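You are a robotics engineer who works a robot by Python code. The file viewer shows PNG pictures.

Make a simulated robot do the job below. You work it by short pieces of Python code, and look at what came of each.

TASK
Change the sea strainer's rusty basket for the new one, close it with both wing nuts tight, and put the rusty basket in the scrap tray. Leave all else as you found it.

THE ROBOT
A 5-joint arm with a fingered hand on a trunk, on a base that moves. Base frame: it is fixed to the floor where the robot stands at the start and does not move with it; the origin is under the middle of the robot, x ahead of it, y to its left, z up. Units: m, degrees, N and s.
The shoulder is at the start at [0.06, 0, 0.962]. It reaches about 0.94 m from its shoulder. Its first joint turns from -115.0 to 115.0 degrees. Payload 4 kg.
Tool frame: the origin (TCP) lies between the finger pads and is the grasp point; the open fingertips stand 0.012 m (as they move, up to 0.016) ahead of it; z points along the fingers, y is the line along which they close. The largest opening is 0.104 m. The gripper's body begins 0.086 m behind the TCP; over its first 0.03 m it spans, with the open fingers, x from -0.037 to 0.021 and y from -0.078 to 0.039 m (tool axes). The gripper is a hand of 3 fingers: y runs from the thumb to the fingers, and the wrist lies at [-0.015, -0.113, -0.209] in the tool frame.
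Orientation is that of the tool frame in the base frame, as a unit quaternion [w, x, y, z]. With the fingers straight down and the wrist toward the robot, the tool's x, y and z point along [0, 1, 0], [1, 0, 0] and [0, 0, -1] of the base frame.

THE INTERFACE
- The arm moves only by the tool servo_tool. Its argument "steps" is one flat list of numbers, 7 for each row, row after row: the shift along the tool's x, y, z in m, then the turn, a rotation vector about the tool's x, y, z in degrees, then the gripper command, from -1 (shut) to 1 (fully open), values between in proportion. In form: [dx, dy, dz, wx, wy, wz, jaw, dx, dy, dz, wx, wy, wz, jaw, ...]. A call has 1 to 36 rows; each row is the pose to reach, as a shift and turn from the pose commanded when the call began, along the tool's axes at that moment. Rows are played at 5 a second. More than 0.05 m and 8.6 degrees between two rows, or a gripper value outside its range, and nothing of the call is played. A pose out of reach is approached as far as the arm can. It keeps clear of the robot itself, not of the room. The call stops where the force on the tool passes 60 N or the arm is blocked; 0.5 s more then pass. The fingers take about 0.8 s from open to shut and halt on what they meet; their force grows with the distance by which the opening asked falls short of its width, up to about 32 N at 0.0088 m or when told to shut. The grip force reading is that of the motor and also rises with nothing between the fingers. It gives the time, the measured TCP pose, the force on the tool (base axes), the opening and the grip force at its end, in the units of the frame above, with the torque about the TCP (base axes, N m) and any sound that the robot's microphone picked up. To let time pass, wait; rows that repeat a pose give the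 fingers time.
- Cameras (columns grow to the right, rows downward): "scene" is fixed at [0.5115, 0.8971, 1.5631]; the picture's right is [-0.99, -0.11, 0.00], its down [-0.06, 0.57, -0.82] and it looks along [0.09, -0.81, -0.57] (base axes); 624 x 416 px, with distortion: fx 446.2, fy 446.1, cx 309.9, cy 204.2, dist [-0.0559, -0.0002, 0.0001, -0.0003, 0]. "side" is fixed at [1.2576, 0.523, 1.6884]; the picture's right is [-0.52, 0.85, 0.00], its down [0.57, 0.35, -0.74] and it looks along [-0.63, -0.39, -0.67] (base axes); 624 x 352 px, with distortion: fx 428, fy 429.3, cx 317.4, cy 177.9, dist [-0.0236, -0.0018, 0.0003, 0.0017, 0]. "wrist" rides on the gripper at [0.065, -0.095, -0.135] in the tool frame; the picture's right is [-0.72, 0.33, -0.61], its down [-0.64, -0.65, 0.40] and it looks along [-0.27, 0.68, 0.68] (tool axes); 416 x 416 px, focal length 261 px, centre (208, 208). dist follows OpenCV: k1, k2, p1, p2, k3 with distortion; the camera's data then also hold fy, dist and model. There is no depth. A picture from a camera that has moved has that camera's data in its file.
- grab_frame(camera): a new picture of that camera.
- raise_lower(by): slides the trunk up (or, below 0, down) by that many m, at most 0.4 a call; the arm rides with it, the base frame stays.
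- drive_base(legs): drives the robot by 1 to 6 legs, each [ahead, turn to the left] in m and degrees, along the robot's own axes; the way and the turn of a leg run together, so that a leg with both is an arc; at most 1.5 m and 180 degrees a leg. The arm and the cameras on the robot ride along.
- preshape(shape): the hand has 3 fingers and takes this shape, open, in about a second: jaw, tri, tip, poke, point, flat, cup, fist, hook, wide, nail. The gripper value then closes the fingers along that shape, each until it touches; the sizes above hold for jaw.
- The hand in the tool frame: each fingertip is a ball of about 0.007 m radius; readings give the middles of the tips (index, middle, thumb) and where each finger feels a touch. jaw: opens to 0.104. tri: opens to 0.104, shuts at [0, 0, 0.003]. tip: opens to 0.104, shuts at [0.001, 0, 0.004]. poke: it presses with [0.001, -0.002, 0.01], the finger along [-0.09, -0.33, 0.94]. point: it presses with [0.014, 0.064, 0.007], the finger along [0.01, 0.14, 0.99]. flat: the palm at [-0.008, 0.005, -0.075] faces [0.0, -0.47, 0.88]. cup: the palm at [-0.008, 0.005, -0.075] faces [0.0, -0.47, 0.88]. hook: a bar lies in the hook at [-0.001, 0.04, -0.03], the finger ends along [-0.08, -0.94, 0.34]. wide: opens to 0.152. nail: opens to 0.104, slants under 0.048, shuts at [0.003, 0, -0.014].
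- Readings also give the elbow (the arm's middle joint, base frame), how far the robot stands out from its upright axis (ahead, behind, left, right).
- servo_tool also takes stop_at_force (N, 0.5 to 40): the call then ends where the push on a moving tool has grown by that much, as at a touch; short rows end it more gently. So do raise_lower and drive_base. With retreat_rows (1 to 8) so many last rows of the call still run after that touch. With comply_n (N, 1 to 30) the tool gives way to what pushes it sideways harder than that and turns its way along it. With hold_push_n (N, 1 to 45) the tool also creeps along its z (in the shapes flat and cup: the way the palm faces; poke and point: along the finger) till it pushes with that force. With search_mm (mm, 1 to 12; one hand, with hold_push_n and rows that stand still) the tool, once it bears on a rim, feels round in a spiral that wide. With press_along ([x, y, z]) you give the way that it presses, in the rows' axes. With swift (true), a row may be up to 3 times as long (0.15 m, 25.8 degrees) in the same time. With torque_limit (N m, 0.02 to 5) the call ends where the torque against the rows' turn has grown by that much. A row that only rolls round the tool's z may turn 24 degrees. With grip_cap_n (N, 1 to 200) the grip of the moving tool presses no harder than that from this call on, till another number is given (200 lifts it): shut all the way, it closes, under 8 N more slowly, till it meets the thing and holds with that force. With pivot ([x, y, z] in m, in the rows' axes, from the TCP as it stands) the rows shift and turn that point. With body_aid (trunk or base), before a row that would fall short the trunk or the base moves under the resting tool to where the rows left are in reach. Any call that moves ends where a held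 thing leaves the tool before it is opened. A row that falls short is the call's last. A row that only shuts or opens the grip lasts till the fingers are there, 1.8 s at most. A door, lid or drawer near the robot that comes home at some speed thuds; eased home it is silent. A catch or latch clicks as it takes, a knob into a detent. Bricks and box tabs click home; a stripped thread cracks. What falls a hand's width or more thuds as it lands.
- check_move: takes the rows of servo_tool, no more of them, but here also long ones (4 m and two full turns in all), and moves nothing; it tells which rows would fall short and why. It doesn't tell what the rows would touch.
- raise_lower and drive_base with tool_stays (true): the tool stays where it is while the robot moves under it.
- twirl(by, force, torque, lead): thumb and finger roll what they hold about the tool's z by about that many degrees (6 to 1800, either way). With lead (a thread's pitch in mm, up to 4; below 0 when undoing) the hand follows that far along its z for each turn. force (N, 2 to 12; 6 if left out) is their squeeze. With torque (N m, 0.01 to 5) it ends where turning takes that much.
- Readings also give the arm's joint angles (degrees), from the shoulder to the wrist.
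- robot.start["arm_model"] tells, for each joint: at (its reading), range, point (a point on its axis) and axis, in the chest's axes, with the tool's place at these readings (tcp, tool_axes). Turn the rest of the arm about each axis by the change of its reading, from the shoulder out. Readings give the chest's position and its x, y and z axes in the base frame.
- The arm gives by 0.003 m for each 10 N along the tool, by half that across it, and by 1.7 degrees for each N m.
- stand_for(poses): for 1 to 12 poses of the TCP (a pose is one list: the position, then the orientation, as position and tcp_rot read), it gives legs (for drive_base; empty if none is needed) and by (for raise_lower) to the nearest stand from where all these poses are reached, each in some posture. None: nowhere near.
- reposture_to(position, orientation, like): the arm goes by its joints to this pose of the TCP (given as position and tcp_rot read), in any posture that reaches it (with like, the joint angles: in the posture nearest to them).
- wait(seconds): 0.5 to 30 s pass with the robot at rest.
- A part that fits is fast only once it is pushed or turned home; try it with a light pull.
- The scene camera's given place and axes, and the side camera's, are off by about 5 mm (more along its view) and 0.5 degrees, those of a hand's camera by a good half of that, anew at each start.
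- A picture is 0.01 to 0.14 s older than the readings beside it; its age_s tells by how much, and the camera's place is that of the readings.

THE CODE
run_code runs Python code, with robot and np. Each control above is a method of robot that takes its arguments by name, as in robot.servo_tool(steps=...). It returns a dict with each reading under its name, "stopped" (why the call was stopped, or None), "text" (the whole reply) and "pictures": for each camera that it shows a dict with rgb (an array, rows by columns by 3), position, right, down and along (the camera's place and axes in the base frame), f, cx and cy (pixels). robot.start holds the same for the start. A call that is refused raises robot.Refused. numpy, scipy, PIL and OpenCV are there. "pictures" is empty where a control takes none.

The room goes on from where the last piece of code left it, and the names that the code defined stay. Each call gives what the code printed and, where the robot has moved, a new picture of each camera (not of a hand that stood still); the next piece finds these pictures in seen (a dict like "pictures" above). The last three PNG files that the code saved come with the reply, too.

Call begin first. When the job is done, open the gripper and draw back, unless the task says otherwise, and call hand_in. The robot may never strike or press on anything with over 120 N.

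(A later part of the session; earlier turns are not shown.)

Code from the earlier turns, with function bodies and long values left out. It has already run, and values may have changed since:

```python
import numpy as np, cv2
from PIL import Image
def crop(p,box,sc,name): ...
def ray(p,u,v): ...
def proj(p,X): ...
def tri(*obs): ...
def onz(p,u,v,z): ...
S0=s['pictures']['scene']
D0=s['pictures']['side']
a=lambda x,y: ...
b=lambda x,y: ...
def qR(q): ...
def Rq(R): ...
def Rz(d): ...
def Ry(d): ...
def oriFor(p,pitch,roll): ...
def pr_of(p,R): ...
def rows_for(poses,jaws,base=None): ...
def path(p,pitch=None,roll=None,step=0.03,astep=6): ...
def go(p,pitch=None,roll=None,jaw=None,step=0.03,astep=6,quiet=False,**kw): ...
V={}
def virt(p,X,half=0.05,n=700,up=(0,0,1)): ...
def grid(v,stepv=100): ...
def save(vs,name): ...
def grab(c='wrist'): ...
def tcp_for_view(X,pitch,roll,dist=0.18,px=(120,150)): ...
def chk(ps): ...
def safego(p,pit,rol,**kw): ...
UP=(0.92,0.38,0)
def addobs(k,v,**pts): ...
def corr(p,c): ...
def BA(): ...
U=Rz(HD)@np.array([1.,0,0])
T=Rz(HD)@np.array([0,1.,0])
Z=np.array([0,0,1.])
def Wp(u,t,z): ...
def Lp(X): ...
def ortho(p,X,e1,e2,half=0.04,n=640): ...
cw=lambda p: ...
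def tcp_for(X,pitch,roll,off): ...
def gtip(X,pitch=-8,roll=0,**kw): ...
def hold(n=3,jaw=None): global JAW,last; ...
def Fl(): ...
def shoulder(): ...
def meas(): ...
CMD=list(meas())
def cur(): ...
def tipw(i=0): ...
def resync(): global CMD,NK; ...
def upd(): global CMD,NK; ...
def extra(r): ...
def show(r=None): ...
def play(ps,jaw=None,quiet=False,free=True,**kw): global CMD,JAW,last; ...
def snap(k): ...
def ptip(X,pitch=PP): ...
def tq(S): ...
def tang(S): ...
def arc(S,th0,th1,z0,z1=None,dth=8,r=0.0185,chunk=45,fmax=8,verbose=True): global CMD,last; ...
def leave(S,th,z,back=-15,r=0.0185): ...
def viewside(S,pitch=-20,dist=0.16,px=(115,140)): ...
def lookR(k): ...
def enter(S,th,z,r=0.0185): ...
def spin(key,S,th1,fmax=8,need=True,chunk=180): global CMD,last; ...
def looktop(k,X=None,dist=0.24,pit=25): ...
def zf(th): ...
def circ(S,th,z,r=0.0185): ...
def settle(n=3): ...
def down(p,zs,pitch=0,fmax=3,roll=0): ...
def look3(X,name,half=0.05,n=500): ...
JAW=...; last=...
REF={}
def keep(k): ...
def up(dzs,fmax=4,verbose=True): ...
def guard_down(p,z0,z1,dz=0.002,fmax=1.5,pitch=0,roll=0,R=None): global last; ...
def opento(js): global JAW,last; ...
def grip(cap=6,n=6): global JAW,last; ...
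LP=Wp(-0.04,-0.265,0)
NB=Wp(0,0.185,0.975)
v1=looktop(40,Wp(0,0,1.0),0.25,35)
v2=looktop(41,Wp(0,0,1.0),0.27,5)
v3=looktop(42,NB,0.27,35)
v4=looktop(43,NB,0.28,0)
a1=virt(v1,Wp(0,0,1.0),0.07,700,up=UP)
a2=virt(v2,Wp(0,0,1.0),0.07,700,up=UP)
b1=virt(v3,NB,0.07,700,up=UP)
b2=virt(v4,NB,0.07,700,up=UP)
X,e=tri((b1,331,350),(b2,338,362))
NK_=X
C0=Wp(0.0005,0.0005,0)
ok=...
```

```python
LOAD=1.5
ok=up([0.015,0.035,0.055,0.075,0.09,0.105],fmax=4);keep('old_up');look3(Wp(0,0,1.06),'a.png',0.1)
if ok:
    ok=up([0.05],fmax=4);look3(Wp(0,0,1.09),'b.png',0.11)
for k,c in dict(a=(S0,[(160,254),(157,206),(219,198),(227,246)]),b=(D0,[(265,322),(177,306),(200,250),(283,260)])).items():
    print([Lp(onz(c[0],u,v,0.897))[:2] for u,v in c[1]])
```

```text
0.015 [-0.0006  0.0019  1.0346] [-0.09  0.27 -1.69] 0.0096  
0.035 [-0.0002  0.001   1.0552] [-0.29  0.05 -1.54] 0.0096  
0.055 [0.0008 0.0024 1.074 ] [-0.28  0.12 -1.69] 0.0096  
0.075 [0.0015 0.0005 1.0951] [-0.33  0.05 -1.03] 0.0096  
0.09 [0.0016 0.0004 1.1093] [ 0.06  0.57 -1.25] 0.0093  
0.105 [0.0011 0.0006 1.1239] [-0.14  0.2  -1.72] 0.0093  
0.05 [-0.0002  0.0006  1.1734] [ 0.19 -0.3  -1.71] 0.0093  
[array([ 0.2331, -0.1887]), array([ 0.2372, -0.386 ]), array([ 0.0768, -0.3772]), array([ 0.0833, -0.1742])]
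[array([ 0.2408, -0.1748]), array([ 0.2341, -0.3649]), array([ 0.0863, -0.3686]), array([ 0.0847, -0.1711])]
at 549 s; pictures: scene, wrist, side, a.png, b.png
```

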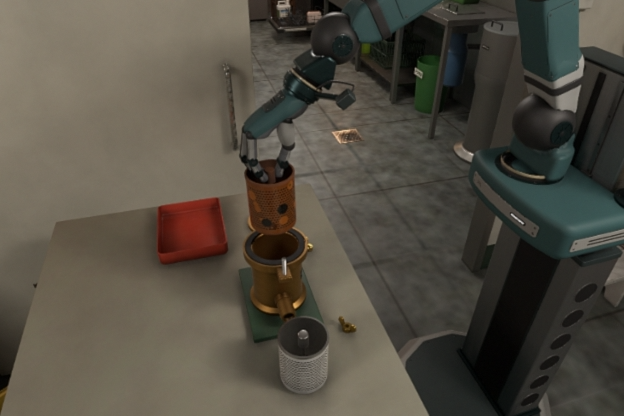

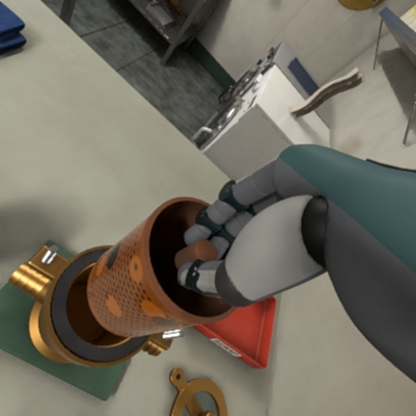

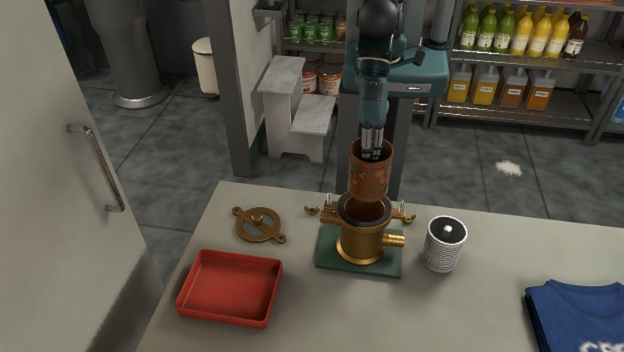

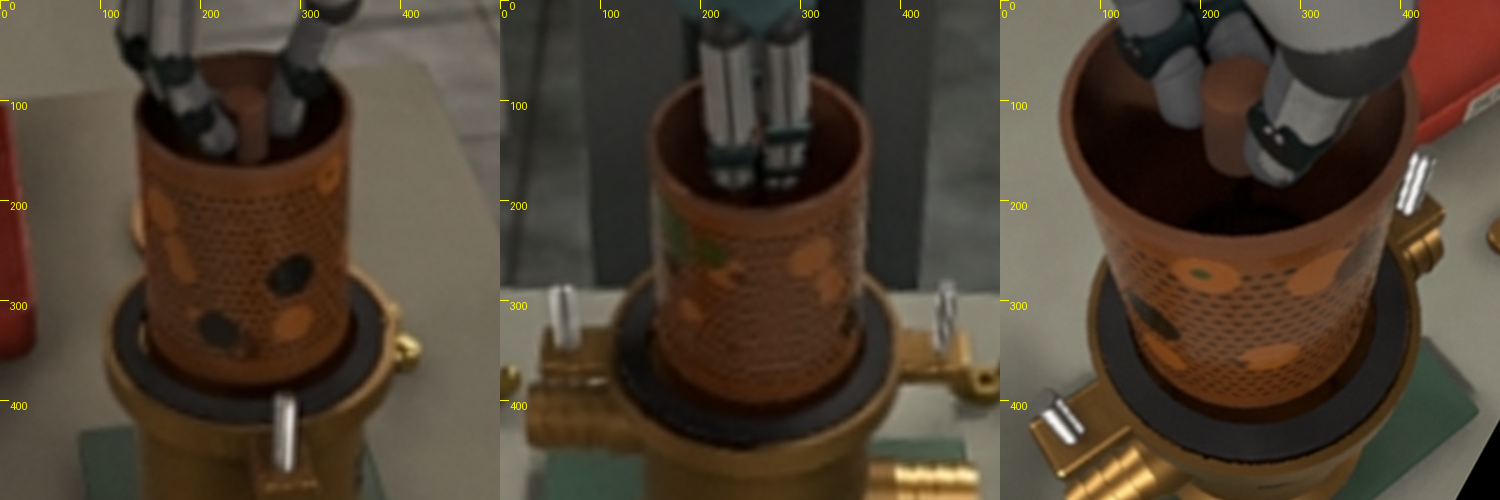

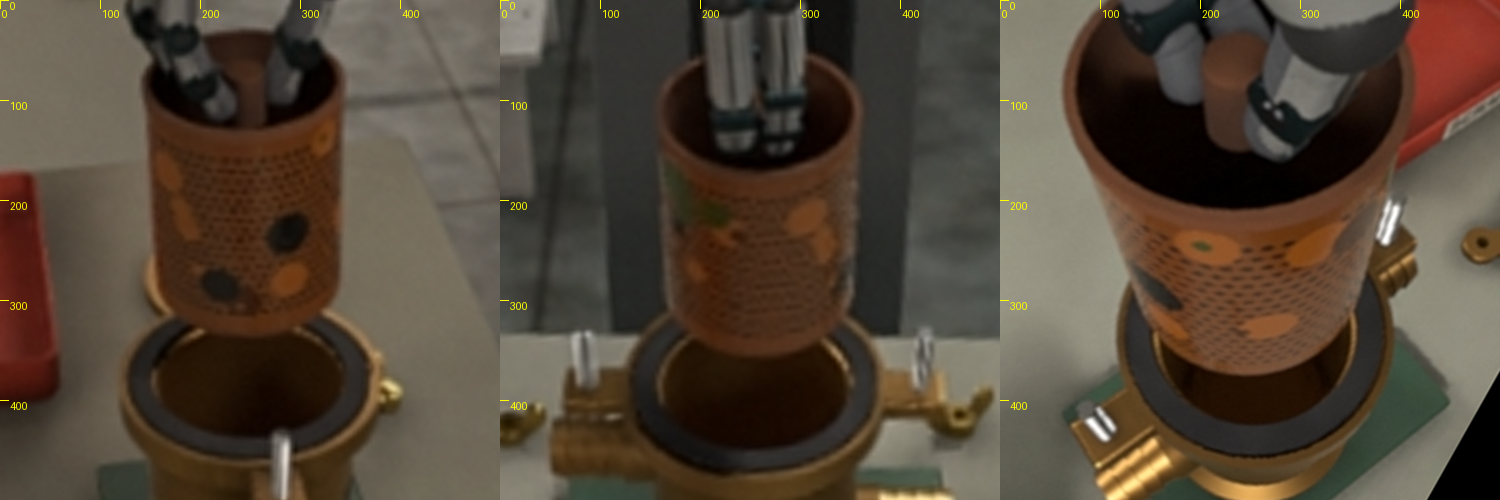

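```python
OB=Wp(0.175,-0.07,0)
print(chk(path([OB[0],OB[1],1.174],0,0,step=0.012)))
go([OB[0],OB[1],1.174],0,0,step=0.012,astep=2)
go([OB[0],OB[1],1.03],0,0,step=0.015)
go([OB[0],OB[1],0.985],0,0,step=0.01)
zc=guard_down(OB,0.976,0.955,dz=0.0015,fmax=1.8);keep('old_down')
look3(cur()[0]-Z*0.04,'a.png',0.1)
```

```text
every row is in reach
t 552.8 pos [ 0.1766 -0.0701  1.1731] cmd [ 0.1752 -0.07    1.1739] pr [ 0.2 -0.1] F [-1.26  0.1  -1.4 ] M [-0.01, -0.01, 0.0] w 0.0101 gf 9.9  ['touch: [[0.0061, 0.0099, 0.0042], [-0.005, 0.0082, 0.0049], [0.0008, -0.0066, 0.0029]]']
t 555.3 pos [ 0.1762 -0.0689  1.0286] cmd [ 0.1752 -0.0698  1.0298] pr [ 0.2 -0.1] F [-0.23 -0.55 -2.1 ] M [-0.01, -0.02, -0.01] w 0.0102 gf 9.8  ['touch: [[0.0054, 0.0091, 0.0034], [-0.0047, 0.0096, 0.0036], [0.0001, -0.0063, 0.0031]]']
t 556.8 pos [ 0.1765 -0.0685  0.9833] cmd [ 0.1752 -0.0698  0.9847] pr [ 0.3 -0. ] F [ 0.09 -0.04 -2.2 ] M [0.0, -0.02, -0.02] w 0.0102 gf 10.2  ['touch: [[0.006, 0.0089, 0.0035], [-0.0053, 0.0078, 0.0044], [0.0013, -0.0068, 0.0023]]']
contact z 0.964 [ 0.1751 -0.071   0.9647] [-0.6   0.21  1.84]
at 563 s; pictures: scene, wrist, side, a.png
```

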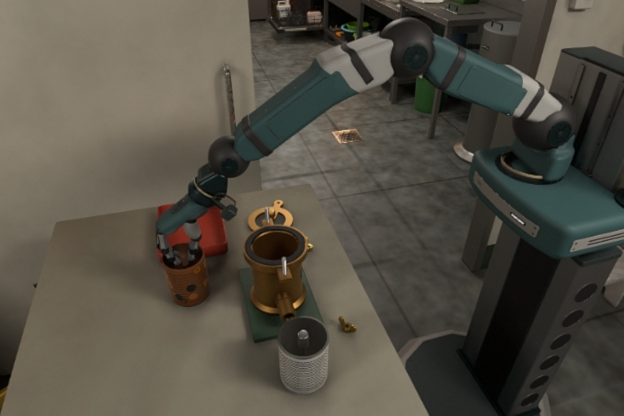

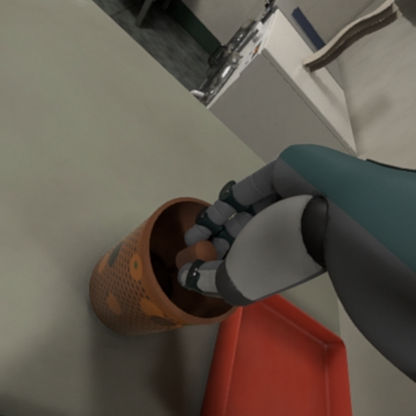

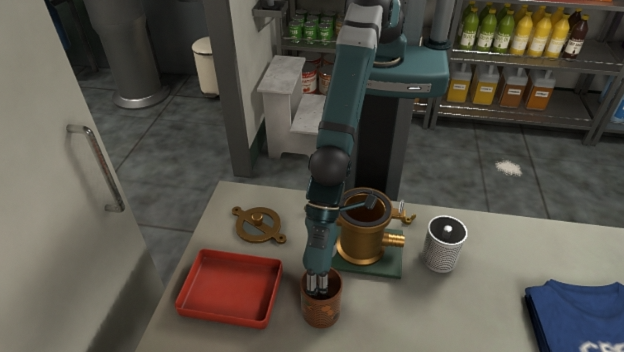

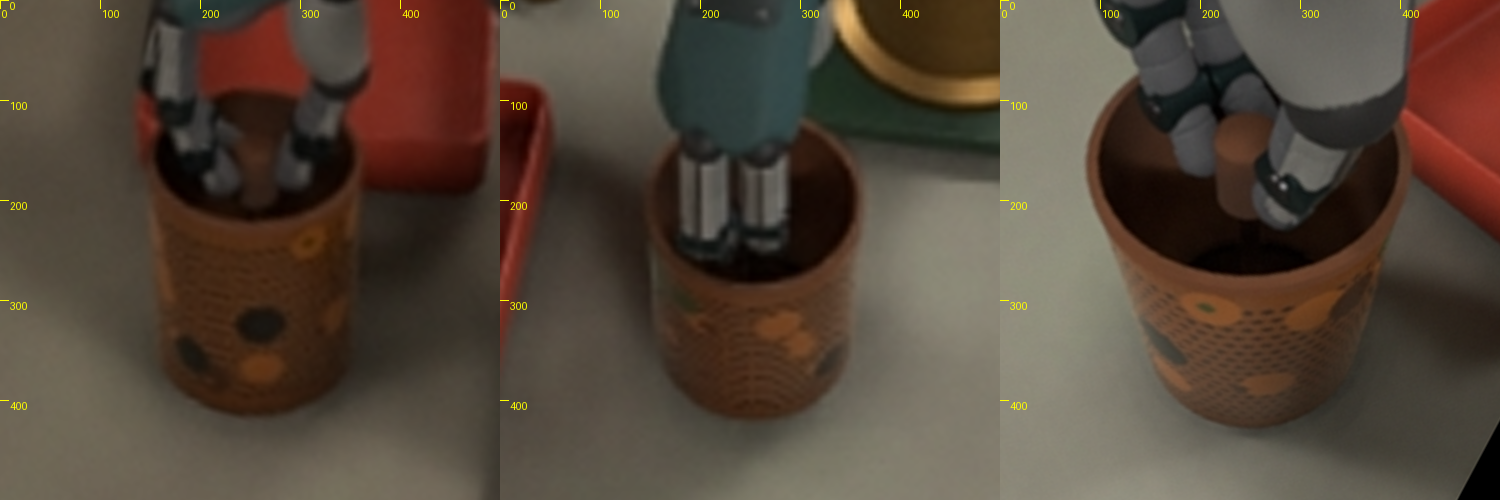

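```python
LOAD=0
p,R=cur();play([(p+Z*0.001,R)]*2,free=False,quiet=True)
opento([-0.8,-0.72,-0.65,-0.65,-0.65]);show();keep('old_rel')
ok=up([0.004,0.01,0.02,0.04],fmax=2)
go([OB[0],OB[1],1.13],0,0,quiet=True)
p=tcp_for_view(Wp(0,0,1.0),37,0,0.29);print(Lp(p))
safego(p,37,0);hold(2);snap(44)
im=virt(cw(V[44]),Wp(0,0,1.0),0.07,700,up=UP);im2=dict(im);im2['rgb']=(255*(im['rgb']/255.)**0.5).astype('u1');save([im,im2],'a.png')
NBp=np.array([NK_[0],NK_[1],0])
go(Wp(-0.02,0.05,1.14),10,0,quiet=True)
go([NBp[0],NBp[1],1.12],0,0,quiet=True);go([NBp[0],NBp[1],1.01],0,0,quiet=True);settle(5)
ok=down(NBp,[0.995,0.988],fmax=1.5);look3(NK_,'b.png',0.06)
```

```text
t 563.9 pos [ 0.1751 -0.071   0.9647] cmd [ 0.175 -0.07   0.965] pr [ 0.2 -0.2] F [ 0.56 -1.    0.5 ] M [0.02, -0.03, -0.04] w 0.0084 gf 10.3  ['touch: [[0.0049, 0.0091, 0.0046], [-0.0061, 0.0081, 0.0049], [0.0004, -0.0067, 0.0034]]']
t 565.5 pos [ 0.1751 -0.0709  0.9646] cmd [ 0.175 -0.07   0.965] pr [ 0.2 -0.2] F [ 0.44 -0.17  0.09] M [-0.02, 0.03, -0.01] w 0.0166 gf 0.1  
0.004 [ 0.1735 -0.0698  0.9691] [-0.31 -0.41  0.02] 0.0166  
0.01 [ 0.1729 -0.0701  0.9748] [ 0.27  0.05 -0.07] 0.0166  
0.02 [ 0.175  -0.0709  0.9861] [-0.16  0.22 -0.12] 0.0166  
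0.04 [ 0.1747 -0.07    1.0057] [0.1  0.12 0.14] 0.0166  
[-0.0491 -0.0877  1.1223]
at 584 s; pictures: scene, wrist, side, a.png, b.png
```

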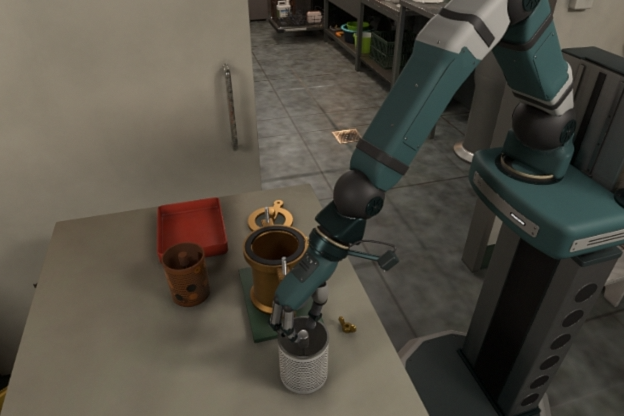

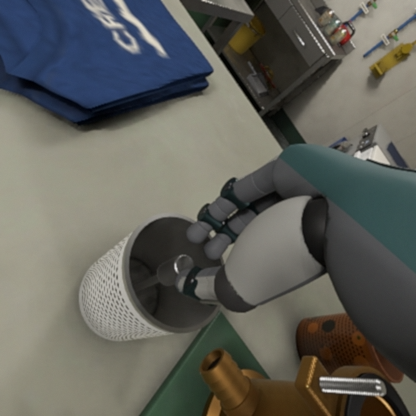

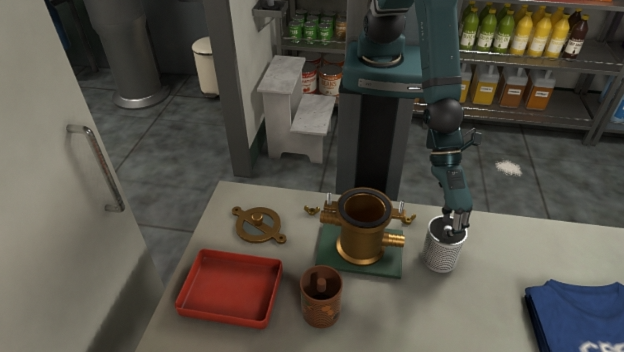

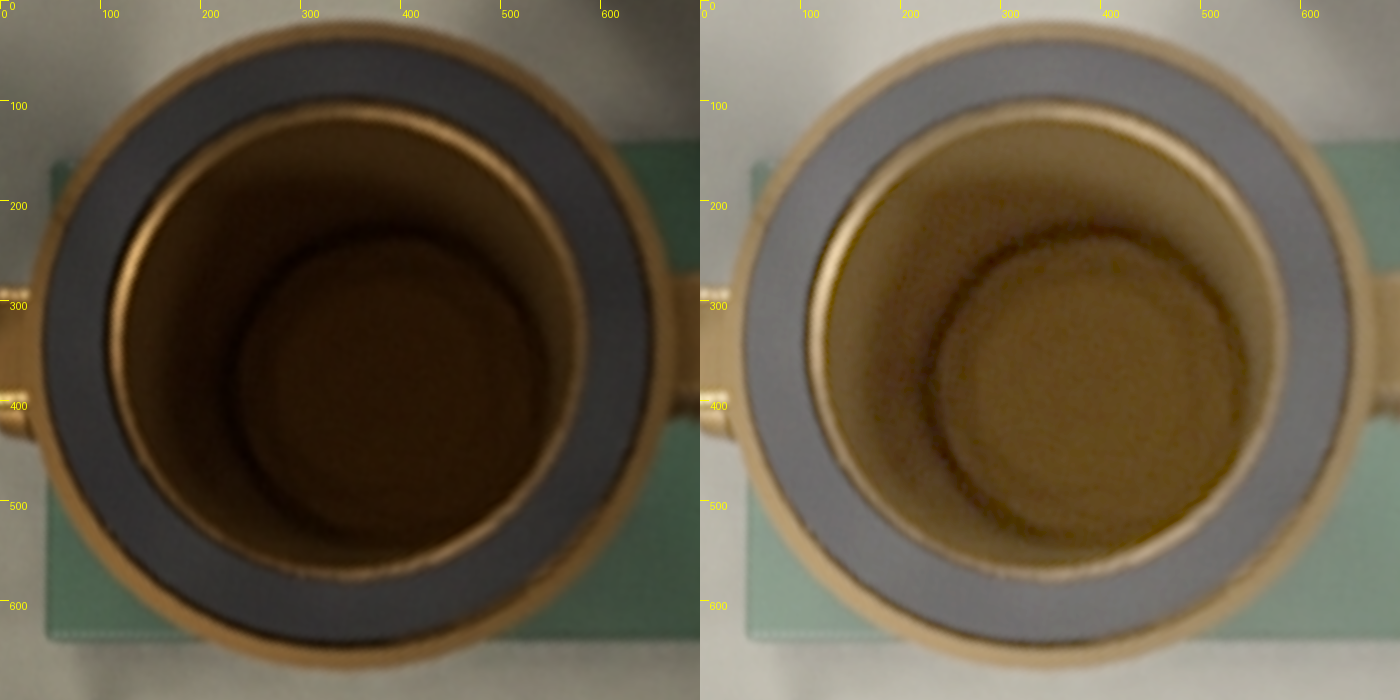

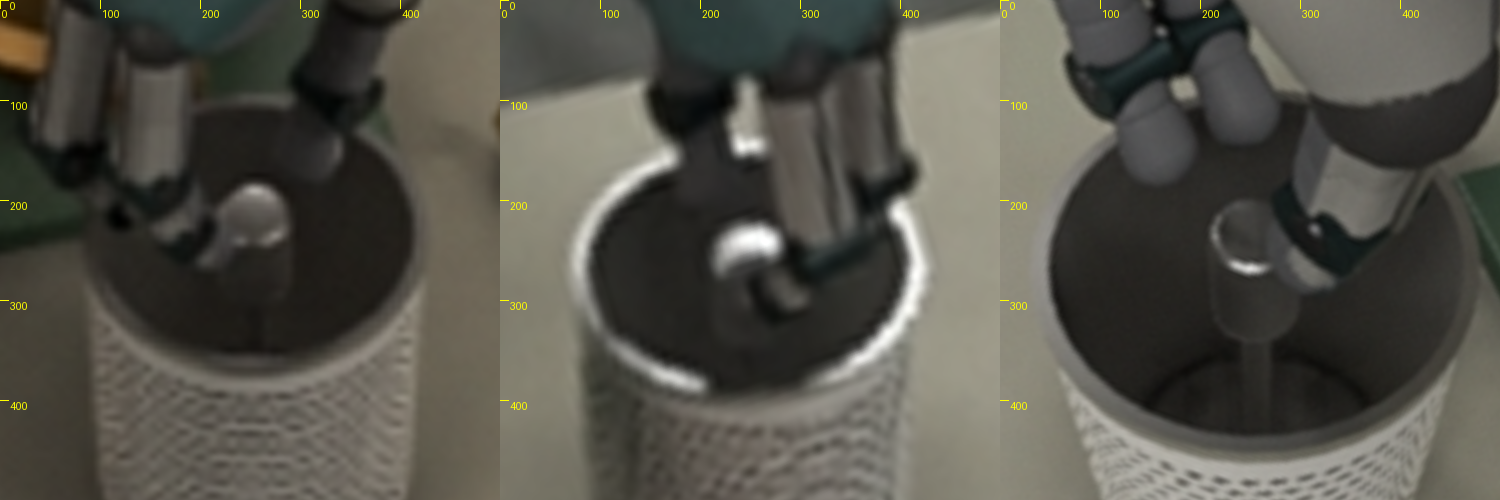

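```python
hold(4,-0.55)
ok=down(NBp,[0.98,0.975,0.971,0.968,0.9655],fmax=1.5);show()
if ok:
    grip(cap=10);keep('new_on')
    ok=up([0.002,0.005,0.01,0.03],fmax=5);print(last['torque'],last['fingertips'],last.get('touch'));keep('new_up')
    save([Image.fromarray(REF[k]['img']['rgb']).crop((70,170,270,370)).resize((700,700),Image.LANCZOS) for k in('old_up','new_up')],'a.png')
```

```text
t 588.6 pos [0.0003 0.1883 0.9688] cmd [0.0005 0.1889 0.968 ] pr [ 0.  -0.2] F [-0.15  0.02  1.53] M [0.08, -0.07, -0.02] w 0.0224 gf 0.0  ['touch: [-, [-0.0091, 0.0351, 0.0015], -]']
contact at 0.968 [-0.15  0.02  1.53]
t 588.6 pos [0.0003 0.1883 0.9688] cmd [0.0005 0.1889 0.968 ] pr [ 0.  -0.2] F [-0.15  0.02  1.53] M [0.08, -0.07, -0.02] w 0.0224 gf 0.0  ['touch: [-, [-0.0091, 0.0351, 0.0015], -]']
at 589 s; pictures: scene, wrist, side
```

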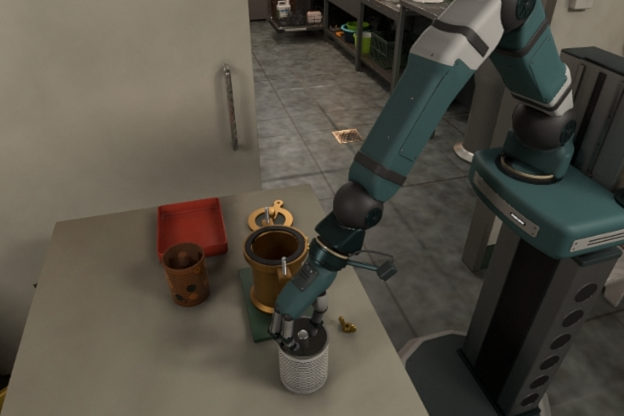

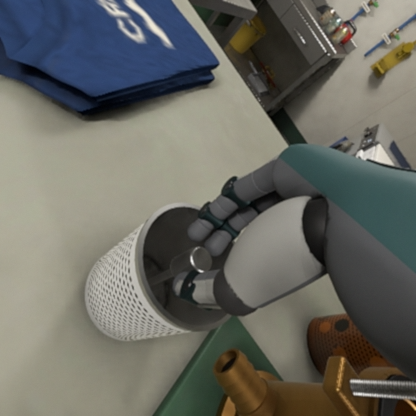

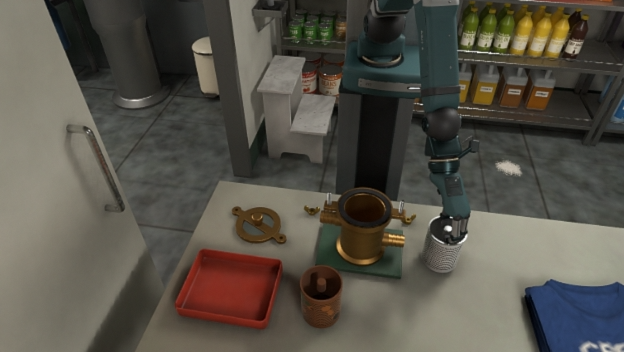

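```python
hold(5,-0.68);show()
ok=down(NBp,[0.9665,0.9655],fmax=1.8);show()
if ok:
    grip(cap=10);keep('new_on')
    ok=up([0.002,0.005,0.01,0.03],fmax=5);print(last['torque'],last['fingertips'],last.get('touch'));keep('new_up')
    save([Image.fromarray(REF[k]['img']['rgb']).crop((70,170,270,370)).resize((700,700),Image.LANCZOS) for k in('old_up','new_up')],'a.png')
```

```text
t 590.1 pos [0.0004 0.1885 0.9685] cmd [0.0005 0.1889 0.968 ] pr [ 0.2 -0.1] F [-0.31 -0.01  0.55] M [0.03, 0.02, 0.01] w 0.0162 gf 3.2  ['touch: [[0.0054, 0.0106, 0.0035], [-0.0043, 0.0087, 0.0024], [-0.0002, -0.0061, 0.0019]]']
t 591.7 pos [-0.0008  0.19    0.967 ] cmd [-0.0008  0.19    0.967 ] pr [0.1 0.1] F [0.33 0.51 0.4 ] M [0.0, -0.01, 0.01] w 0.0153 gf 0.0 stopped in row 1: the held thing left the tool; the commanded pose is now the measured one ['stopped in row 1: the held thing left the tool; the commanded pose is now the measured one']
t 591.7 pos [-0.0008  0.19    0.967 ] cmd [-0.0008  0.19    0.967 ] pr [0.1 0.1] F [0.33 0.51 0.4 ] M [0.0, -0.01, 0.01] w 0.0153 gf 0.0 stopped in row 1: the held thing left the tool; the commanded pose is now the measured one ['stopped in row 1: the held thing left the tool; the commanded pose is now the measured one']
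t 594.4 pos [-0.0009  0.1901  0.9671] cmd [-0.0008  0.19    0.967 ] pr [0.  0.2] F [ 0.04 -0.24  0.14] M [0.02, 0.02, 0.04] w 0.0072 gf 9.5  ['touch: [[0.0066, 0.0087, 0.0042], [-0.0059, 0.0079, 0.0038], [-0.0003, -0.0073, 0.003]]']
[[0.0085, 0.0122, 0.0041], [-0.0093, 0.0123, 0.0037], [-0.0003, -0.0124, 0.0041]]
0.002 [-0.0006  0.1889  0.9676] [ 0.23 -0.09 -1.23] 0.0072  
0.005 [0.0008 0.1902 0.9699] [ 0.38  0.45 -1.6 ] 0.0075  
0.01 [-0.0001  0.1906  0.9762] [-0.07 -0.07 -1.24] 0.0078  
0.03 [-0.0016  0.1902  0.9968] [ 0.14  0.33 -1.6 ] 0.0063  
[0.0, 0.0, 0.03] [[0.0086, 0.0124, 0.0048], [-0.0093, 0.0123, 0.0037], [0.0001, -0.0122, 0.0028]] [[0.0059, 0.0082, 0.0041], [-0.0059, 0.0078, 0.0041], [0.0006, -0.0072, 0.0035]]
at 599 s; pictures: scene, wrist, side, a.png
```

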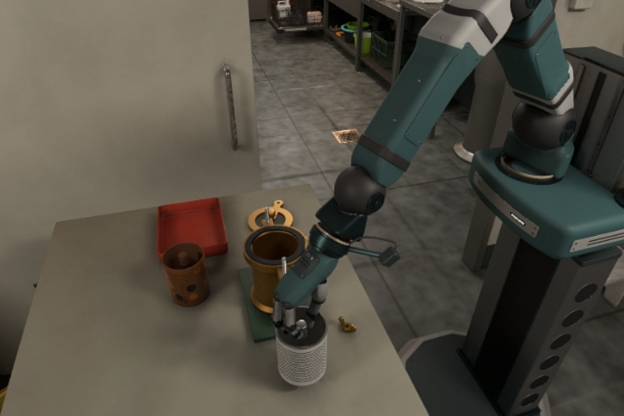

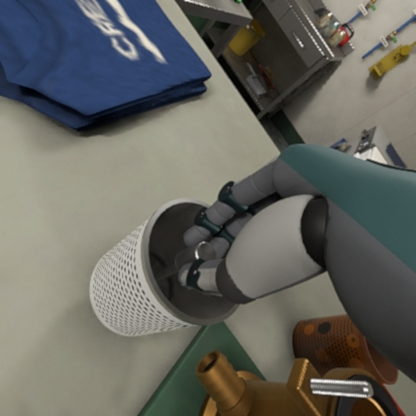

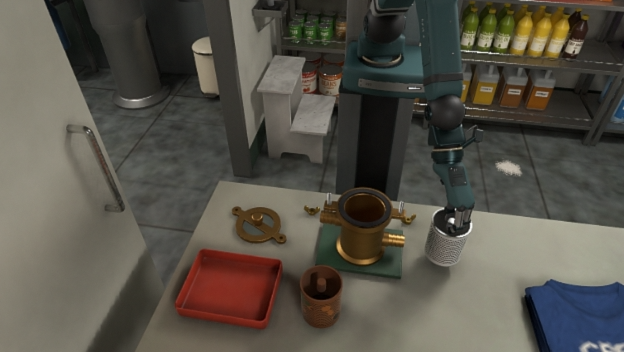

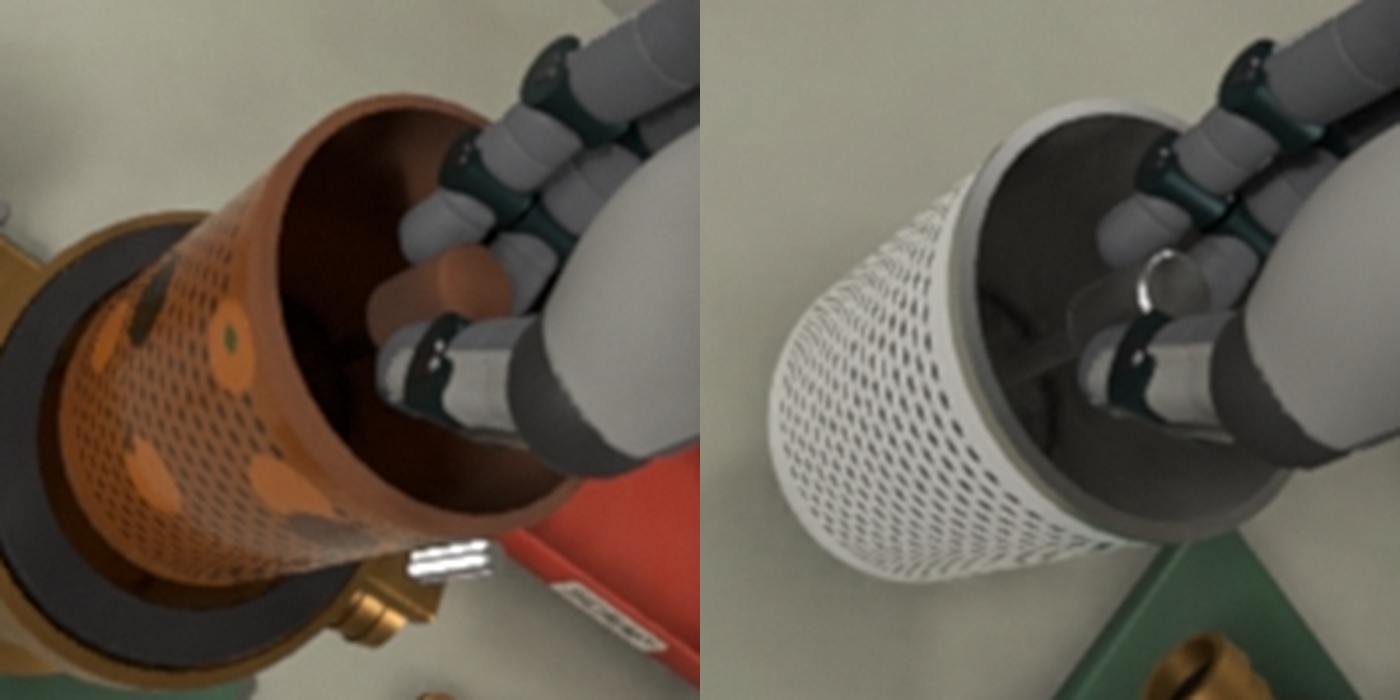

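```python
LOAD=1.5
def qplay(*a,**k):
    return go(*a,**k)
_extra=extra
def extra(r): return [l for l in _extra(r) if not l.startswith('touch')]
p,R=cur()
go([p[0],p[1],1.175],0,0,step=0.015,quiet=True)
go([C0[0],C0[1],1.175],0,0,step=0.012,astep=2,quiet=True)
go([C0[0],C0[1],1.135],0,0,step=0.01,quiet=True);settle(5)
ok=down(C0,[1.1246],fmax=1.5);show();keep('new_over')
look3(Wp(0,0,1.06),'a.png',0.1)
save([Image.fromarray(REF[k]['img']['rgb']).crop((50,170,270,390)).resize((700,700),Image.LANCZOS) for k in('old_up','new_over')],'b.png')
```

```text
t 609.9 pos [ 0.0006 -0.      1.1249] cmd [0.0005 0.0004 1.1246] pr [-0.3 -0.2] F [ 0.42  0.12 -1.58] M [-0.03, 0.03, 0.03] w 0.0081 gf 10.2
at 610 s; pictures: scene, wrist, side, a.png, b.png
```

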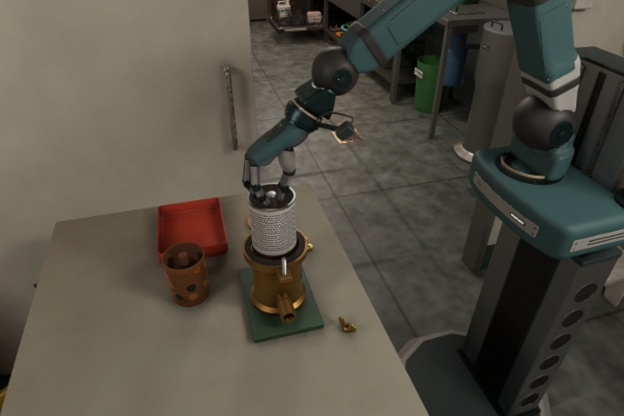

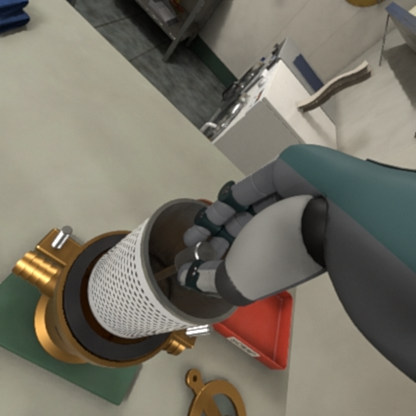

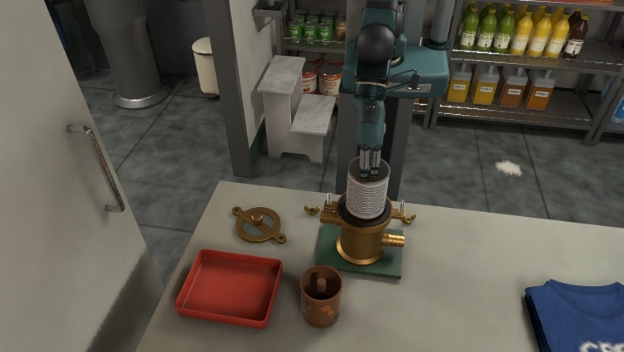

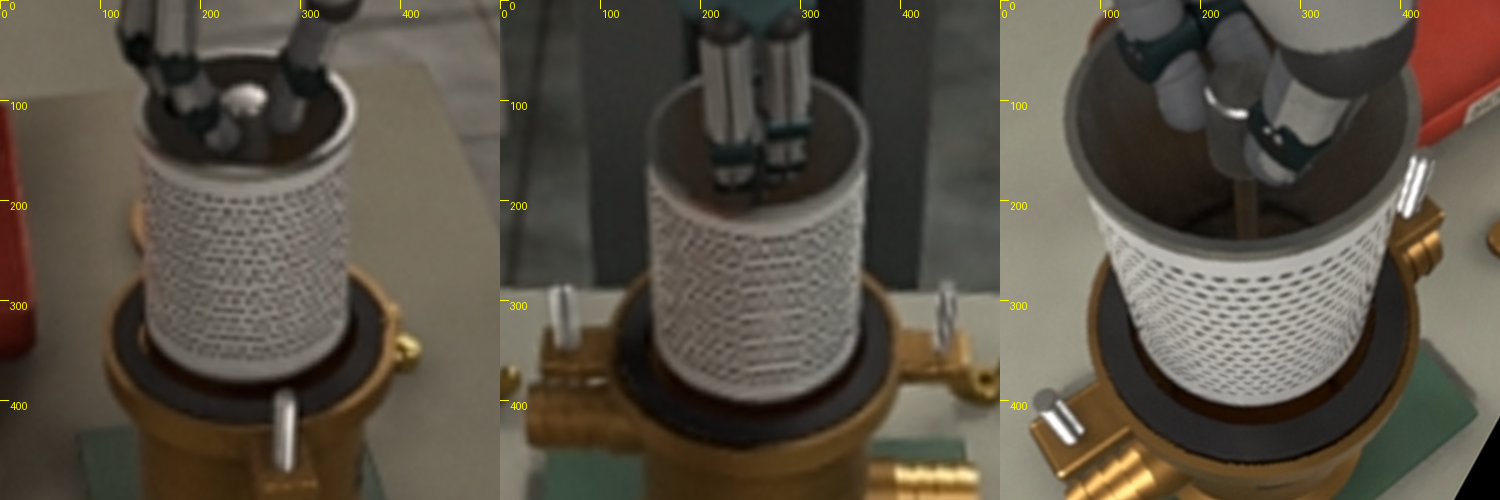

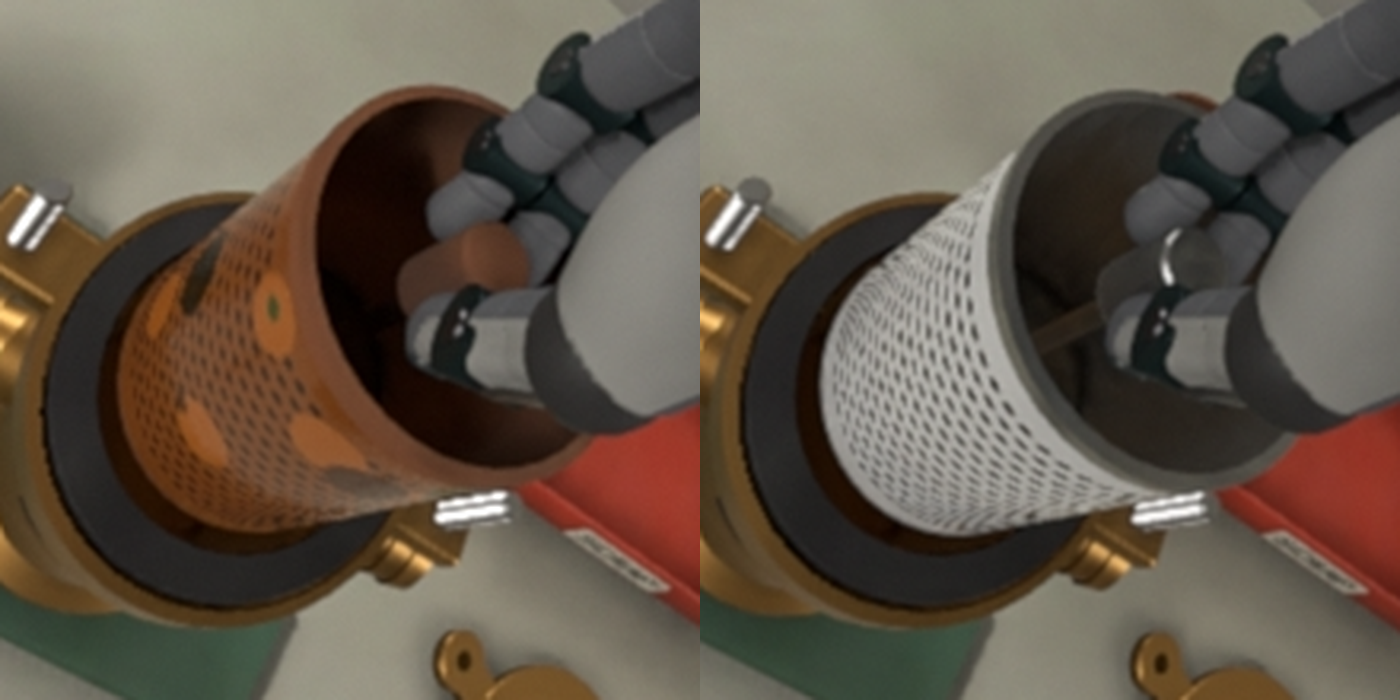

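```python
ok=down(C0,[1.121,1.117,1.113,1.108,1.10,1.085,1.065,1.045,1.03,1.02,1.016,1.012,1.008,1.005],fmax=1.5);show()
if ok:
    zc=guard_down(C0,1.003,0.995,dz=0.001,fmax=1.8)
look3(Wp(0,0,1.01),'a.png',0.07)
```

```text
contact at 1.03 [-2.87  0.28 -0.53]
t 618.5 pos [0.0005 0.0012 1.0297] cmd [0.0005 0.0005 1.03  ] pr [-0.1  0.1] F [-2.87  0.28 -0.53] M [0.02, 0.04, 0.0] w 0.0083 gf 10.2
at 619 s; pictures: scene, wrist, side, a.png
```

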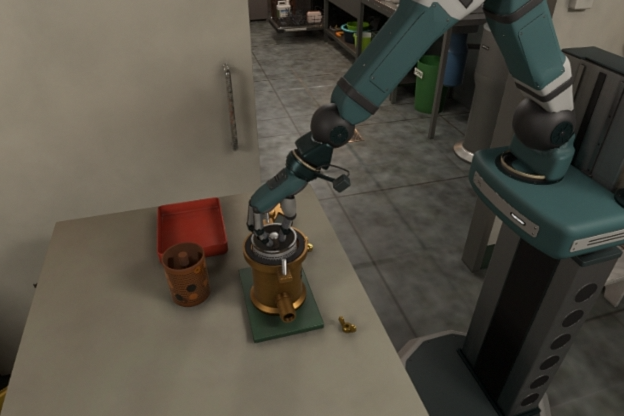

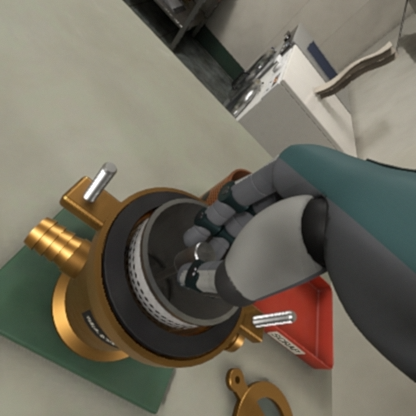

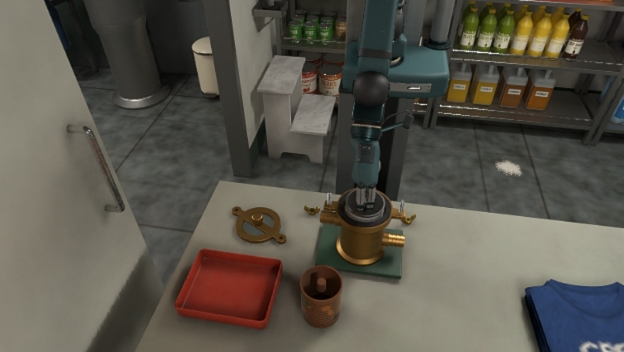

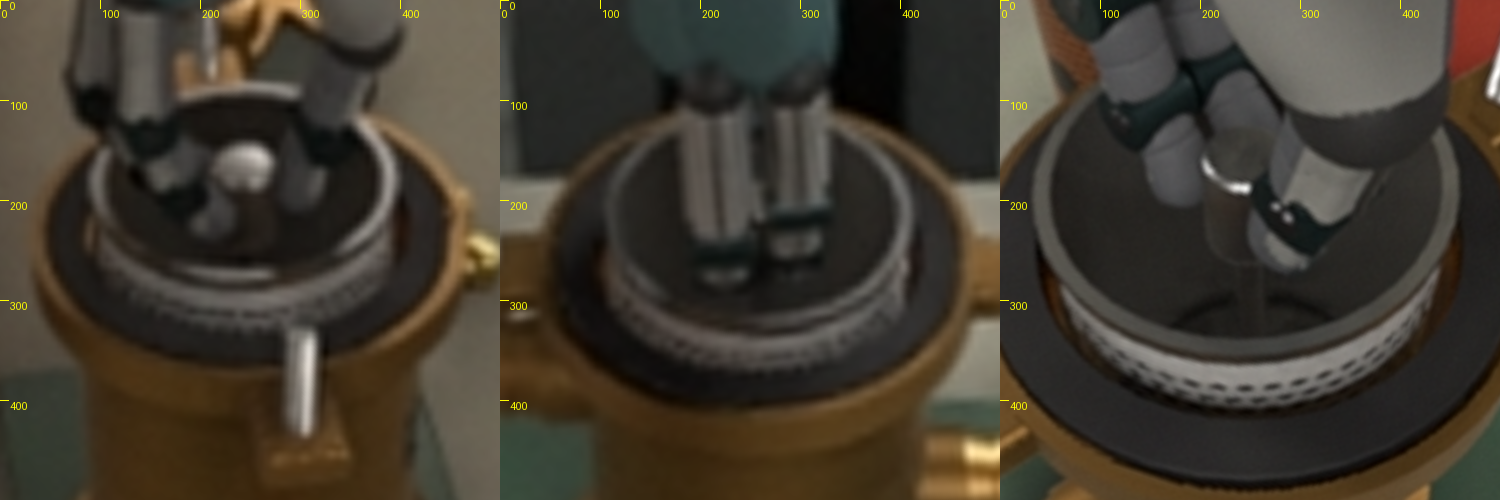

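```python
def comply_down(zs,fz=3,gain=0.0003,dead=0.7,flat=6):
    global last
    for z in zs:
        p,R=cur();f=Fl();d=np.where(np.abs(f[:2])>dead,f[:2]*gain,0)
        q=p+U*d[0]+T*d[1];q[2]=z;Rr=oriFor(q,*pr_of(p,R))
        last=robot.servo_tool(steps=rows_for([(q,Rr)]*3,[JAW]*3));CMD[0]=q;CMD[1]=Rr
        print(round(z,4),Lp(q)[:2],Lp(last['position']),Fl(),last['torque'],last['stopped'] or '')
        if last['stopped']: resync();return False
        if Fl()[2]+LOAD>fz or np.hypot(*Fl()[:2])>flat: return False
    return True
ok=comply_down([1.03,1.026,1.022,1.018,1.014,1.011,1.008,1.005,1.003,1.0015,1.0,0.999,0.998,0.997],fz=2.5)
look3(Wp(0,0,1.01),'a.png',0.07)
```

```text
1.03 [-0.0004  0.0005] [0.0004 0.0014 1.0292] [-1.14 -0.04 -1.04] [-0.01, 0.0, 0.02] 
1.026 [-0.0007  0.0005] [-0.0016  0.0006  1.0253] [ 0.72 -0.13 -1.3 ] [0.0, -0.03, 0.01] 
1.022 [-0.0005  0.0005] [-0.0012  0.0004  1.0214] [-0.33  0.33 -1.46] [-0.01, 0.02, 0.03] 
1.018 [-0.0005  0.0005] [0.0001 0.0009 1.0172] [ 0.07  0.06 -1.59] [-0.01, -0.03, 0.03] 
1.014 [-0.0005  0.0005] [0.0003 0.0001 1.0134] [-0.02  0.4  -1.69] [0.02, 0.02, 0.0] 
1.011 [-0.0005  0.0005] [-0.0009  0.001   1.0105] [-0.13 -0.16 -1.5 ] [-0.01, -0.01, 0.0] 
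1.008 [-0.0005  0.0005] [-0.0003  0.0006  1.009 ] [-0.59 -0.17 -1.09] [-0.01, -0.02, 0.01] 
1.005 [-0.0005  0.0005] [-0.0003 -0.0003  1.0055] [ 0.37  0.23 -1.45] [-0.02, 0.01, 0.05] 
1.003 [-0.0005  0.0005] [0.     0.0001 1.0031] [-0.21 -0.19 -1.31] [0.03, 0.03, -0.01] 
1.0015 [-0.0005  0.0005] [-0.0008  0.0002  1.0009] [-1.1   0.14 -1.51] [-0.02, 0.02, 0.01] 
1.0 [-0.0008  0.0005] [0.0002 0.0011 1.0008] [-1.3  -0.15 -0.74] [0.02, 0.02, -0.03] 
0.999 [-0.0012  0.0005] [-0.      0.0007  1.0005] [0.12 0.99 1.55] [-0.01, -0.04, -0.01]
at 627 s; pictures: scene, wrist, side, a.png
```

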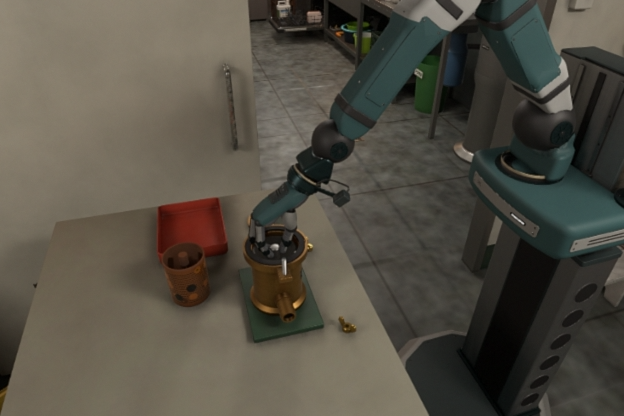

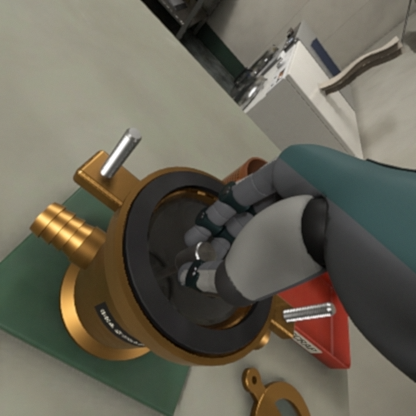

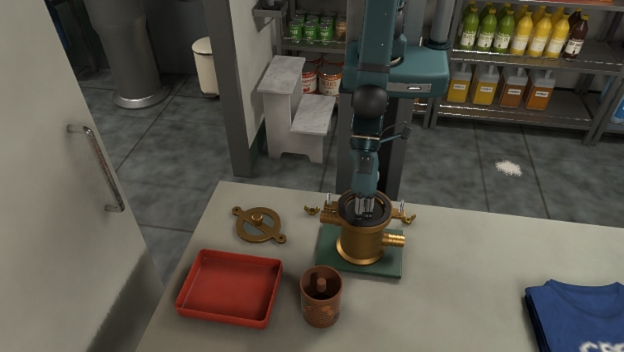

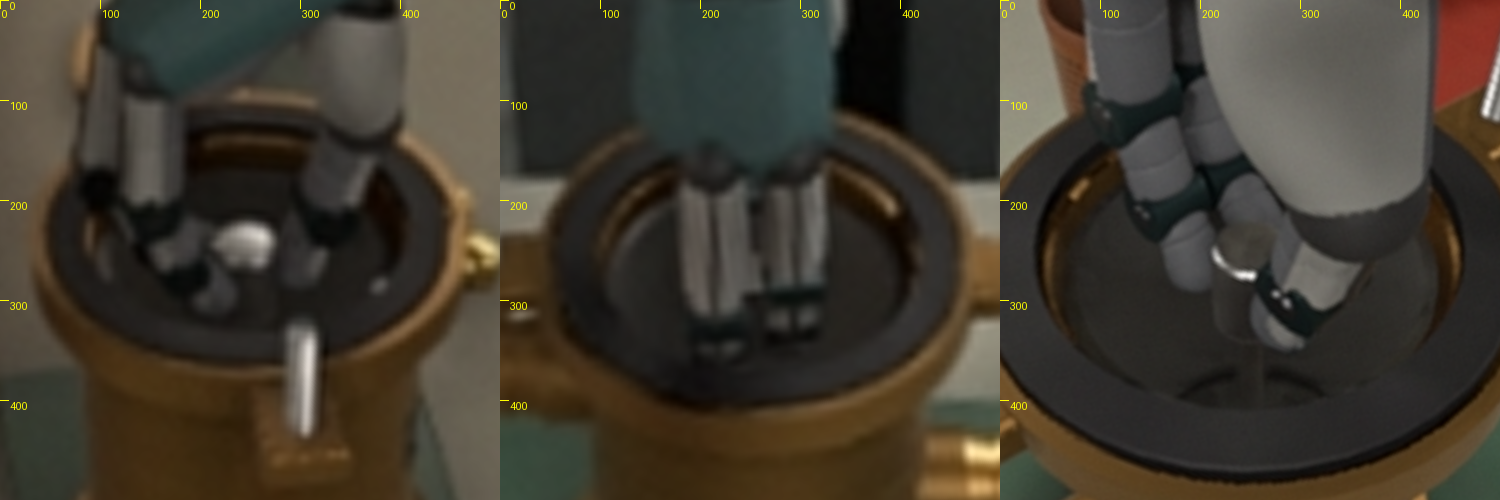

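```python
LOAD=0
p,R=cur();play([(p+Z*0.001,R)]*2,free=False,quiet=True)
opento([-0.8,-0.72,-0.64,-0.64,-0.64]);show()
ok=up([0.004,0.01,0.02,0.04],fmax=2.5)
go([C0[0],C0[1],1.13],0,0,quiet=True)
v=looktop(45,Wp(0,0,1.0),0.29,25)
save([virt(v,Wp(0,0,1.01),0.1,700,up=UP)],'a.png')
go([LP[0],LP[1],1.12],0,0,jaw=-0.1,quiet=True)
go([LP[0],LP[1],0.93],0,0,quiet=True);settle(5)
ok=down(LP,[0.915,0.90,0.89,0.8835],fmax=2);show();keep('lid_pre')
save([Image.fromarray(REF[k]['img']['rgb']).crop((60,160,290,370)).resize((690,630),Image.LANCZOS) for k in('lid_rel','lid_pre')],'b.png')
```

```text
t 629.5 pos [-0.      0.0008  1.0004] cmd [-0.0012  0.0005  1.    ] pr [-0.1  0.1] F [-0.02  0.27  0.47] M [-0.04, -0.01, 0.0] w 0.0165 gf 0.0  
0.004 [-0.0001  0.0008  1.0038] [-0.3  -0.14 -0.1 ] 0.0165  
0.01 [0.0003 0.0013 1.0105] [ 0.41  0.11 -0.3 ] 0.0165  
0.02 [-0.0017  0.0009  1.0194] [ 0.02  0.21 -0.18] 0.0165  
0.04 [0.     0.0001 1.0412] [ 0.12  0.11 -0.17] 0.0165  
t 647.7 pos [-0.0401 -0.2647  0.8845] cmd [-0.04   -0.265   0.8836] pr [ 0. -0.] F [ 0.25 -0.37 -0.6 ] M [-0.02, 0.01, 0.01] w 0.0434 gf 0.0
at 648 s; pictures: scene, wrist, side, a.png, b.png
```

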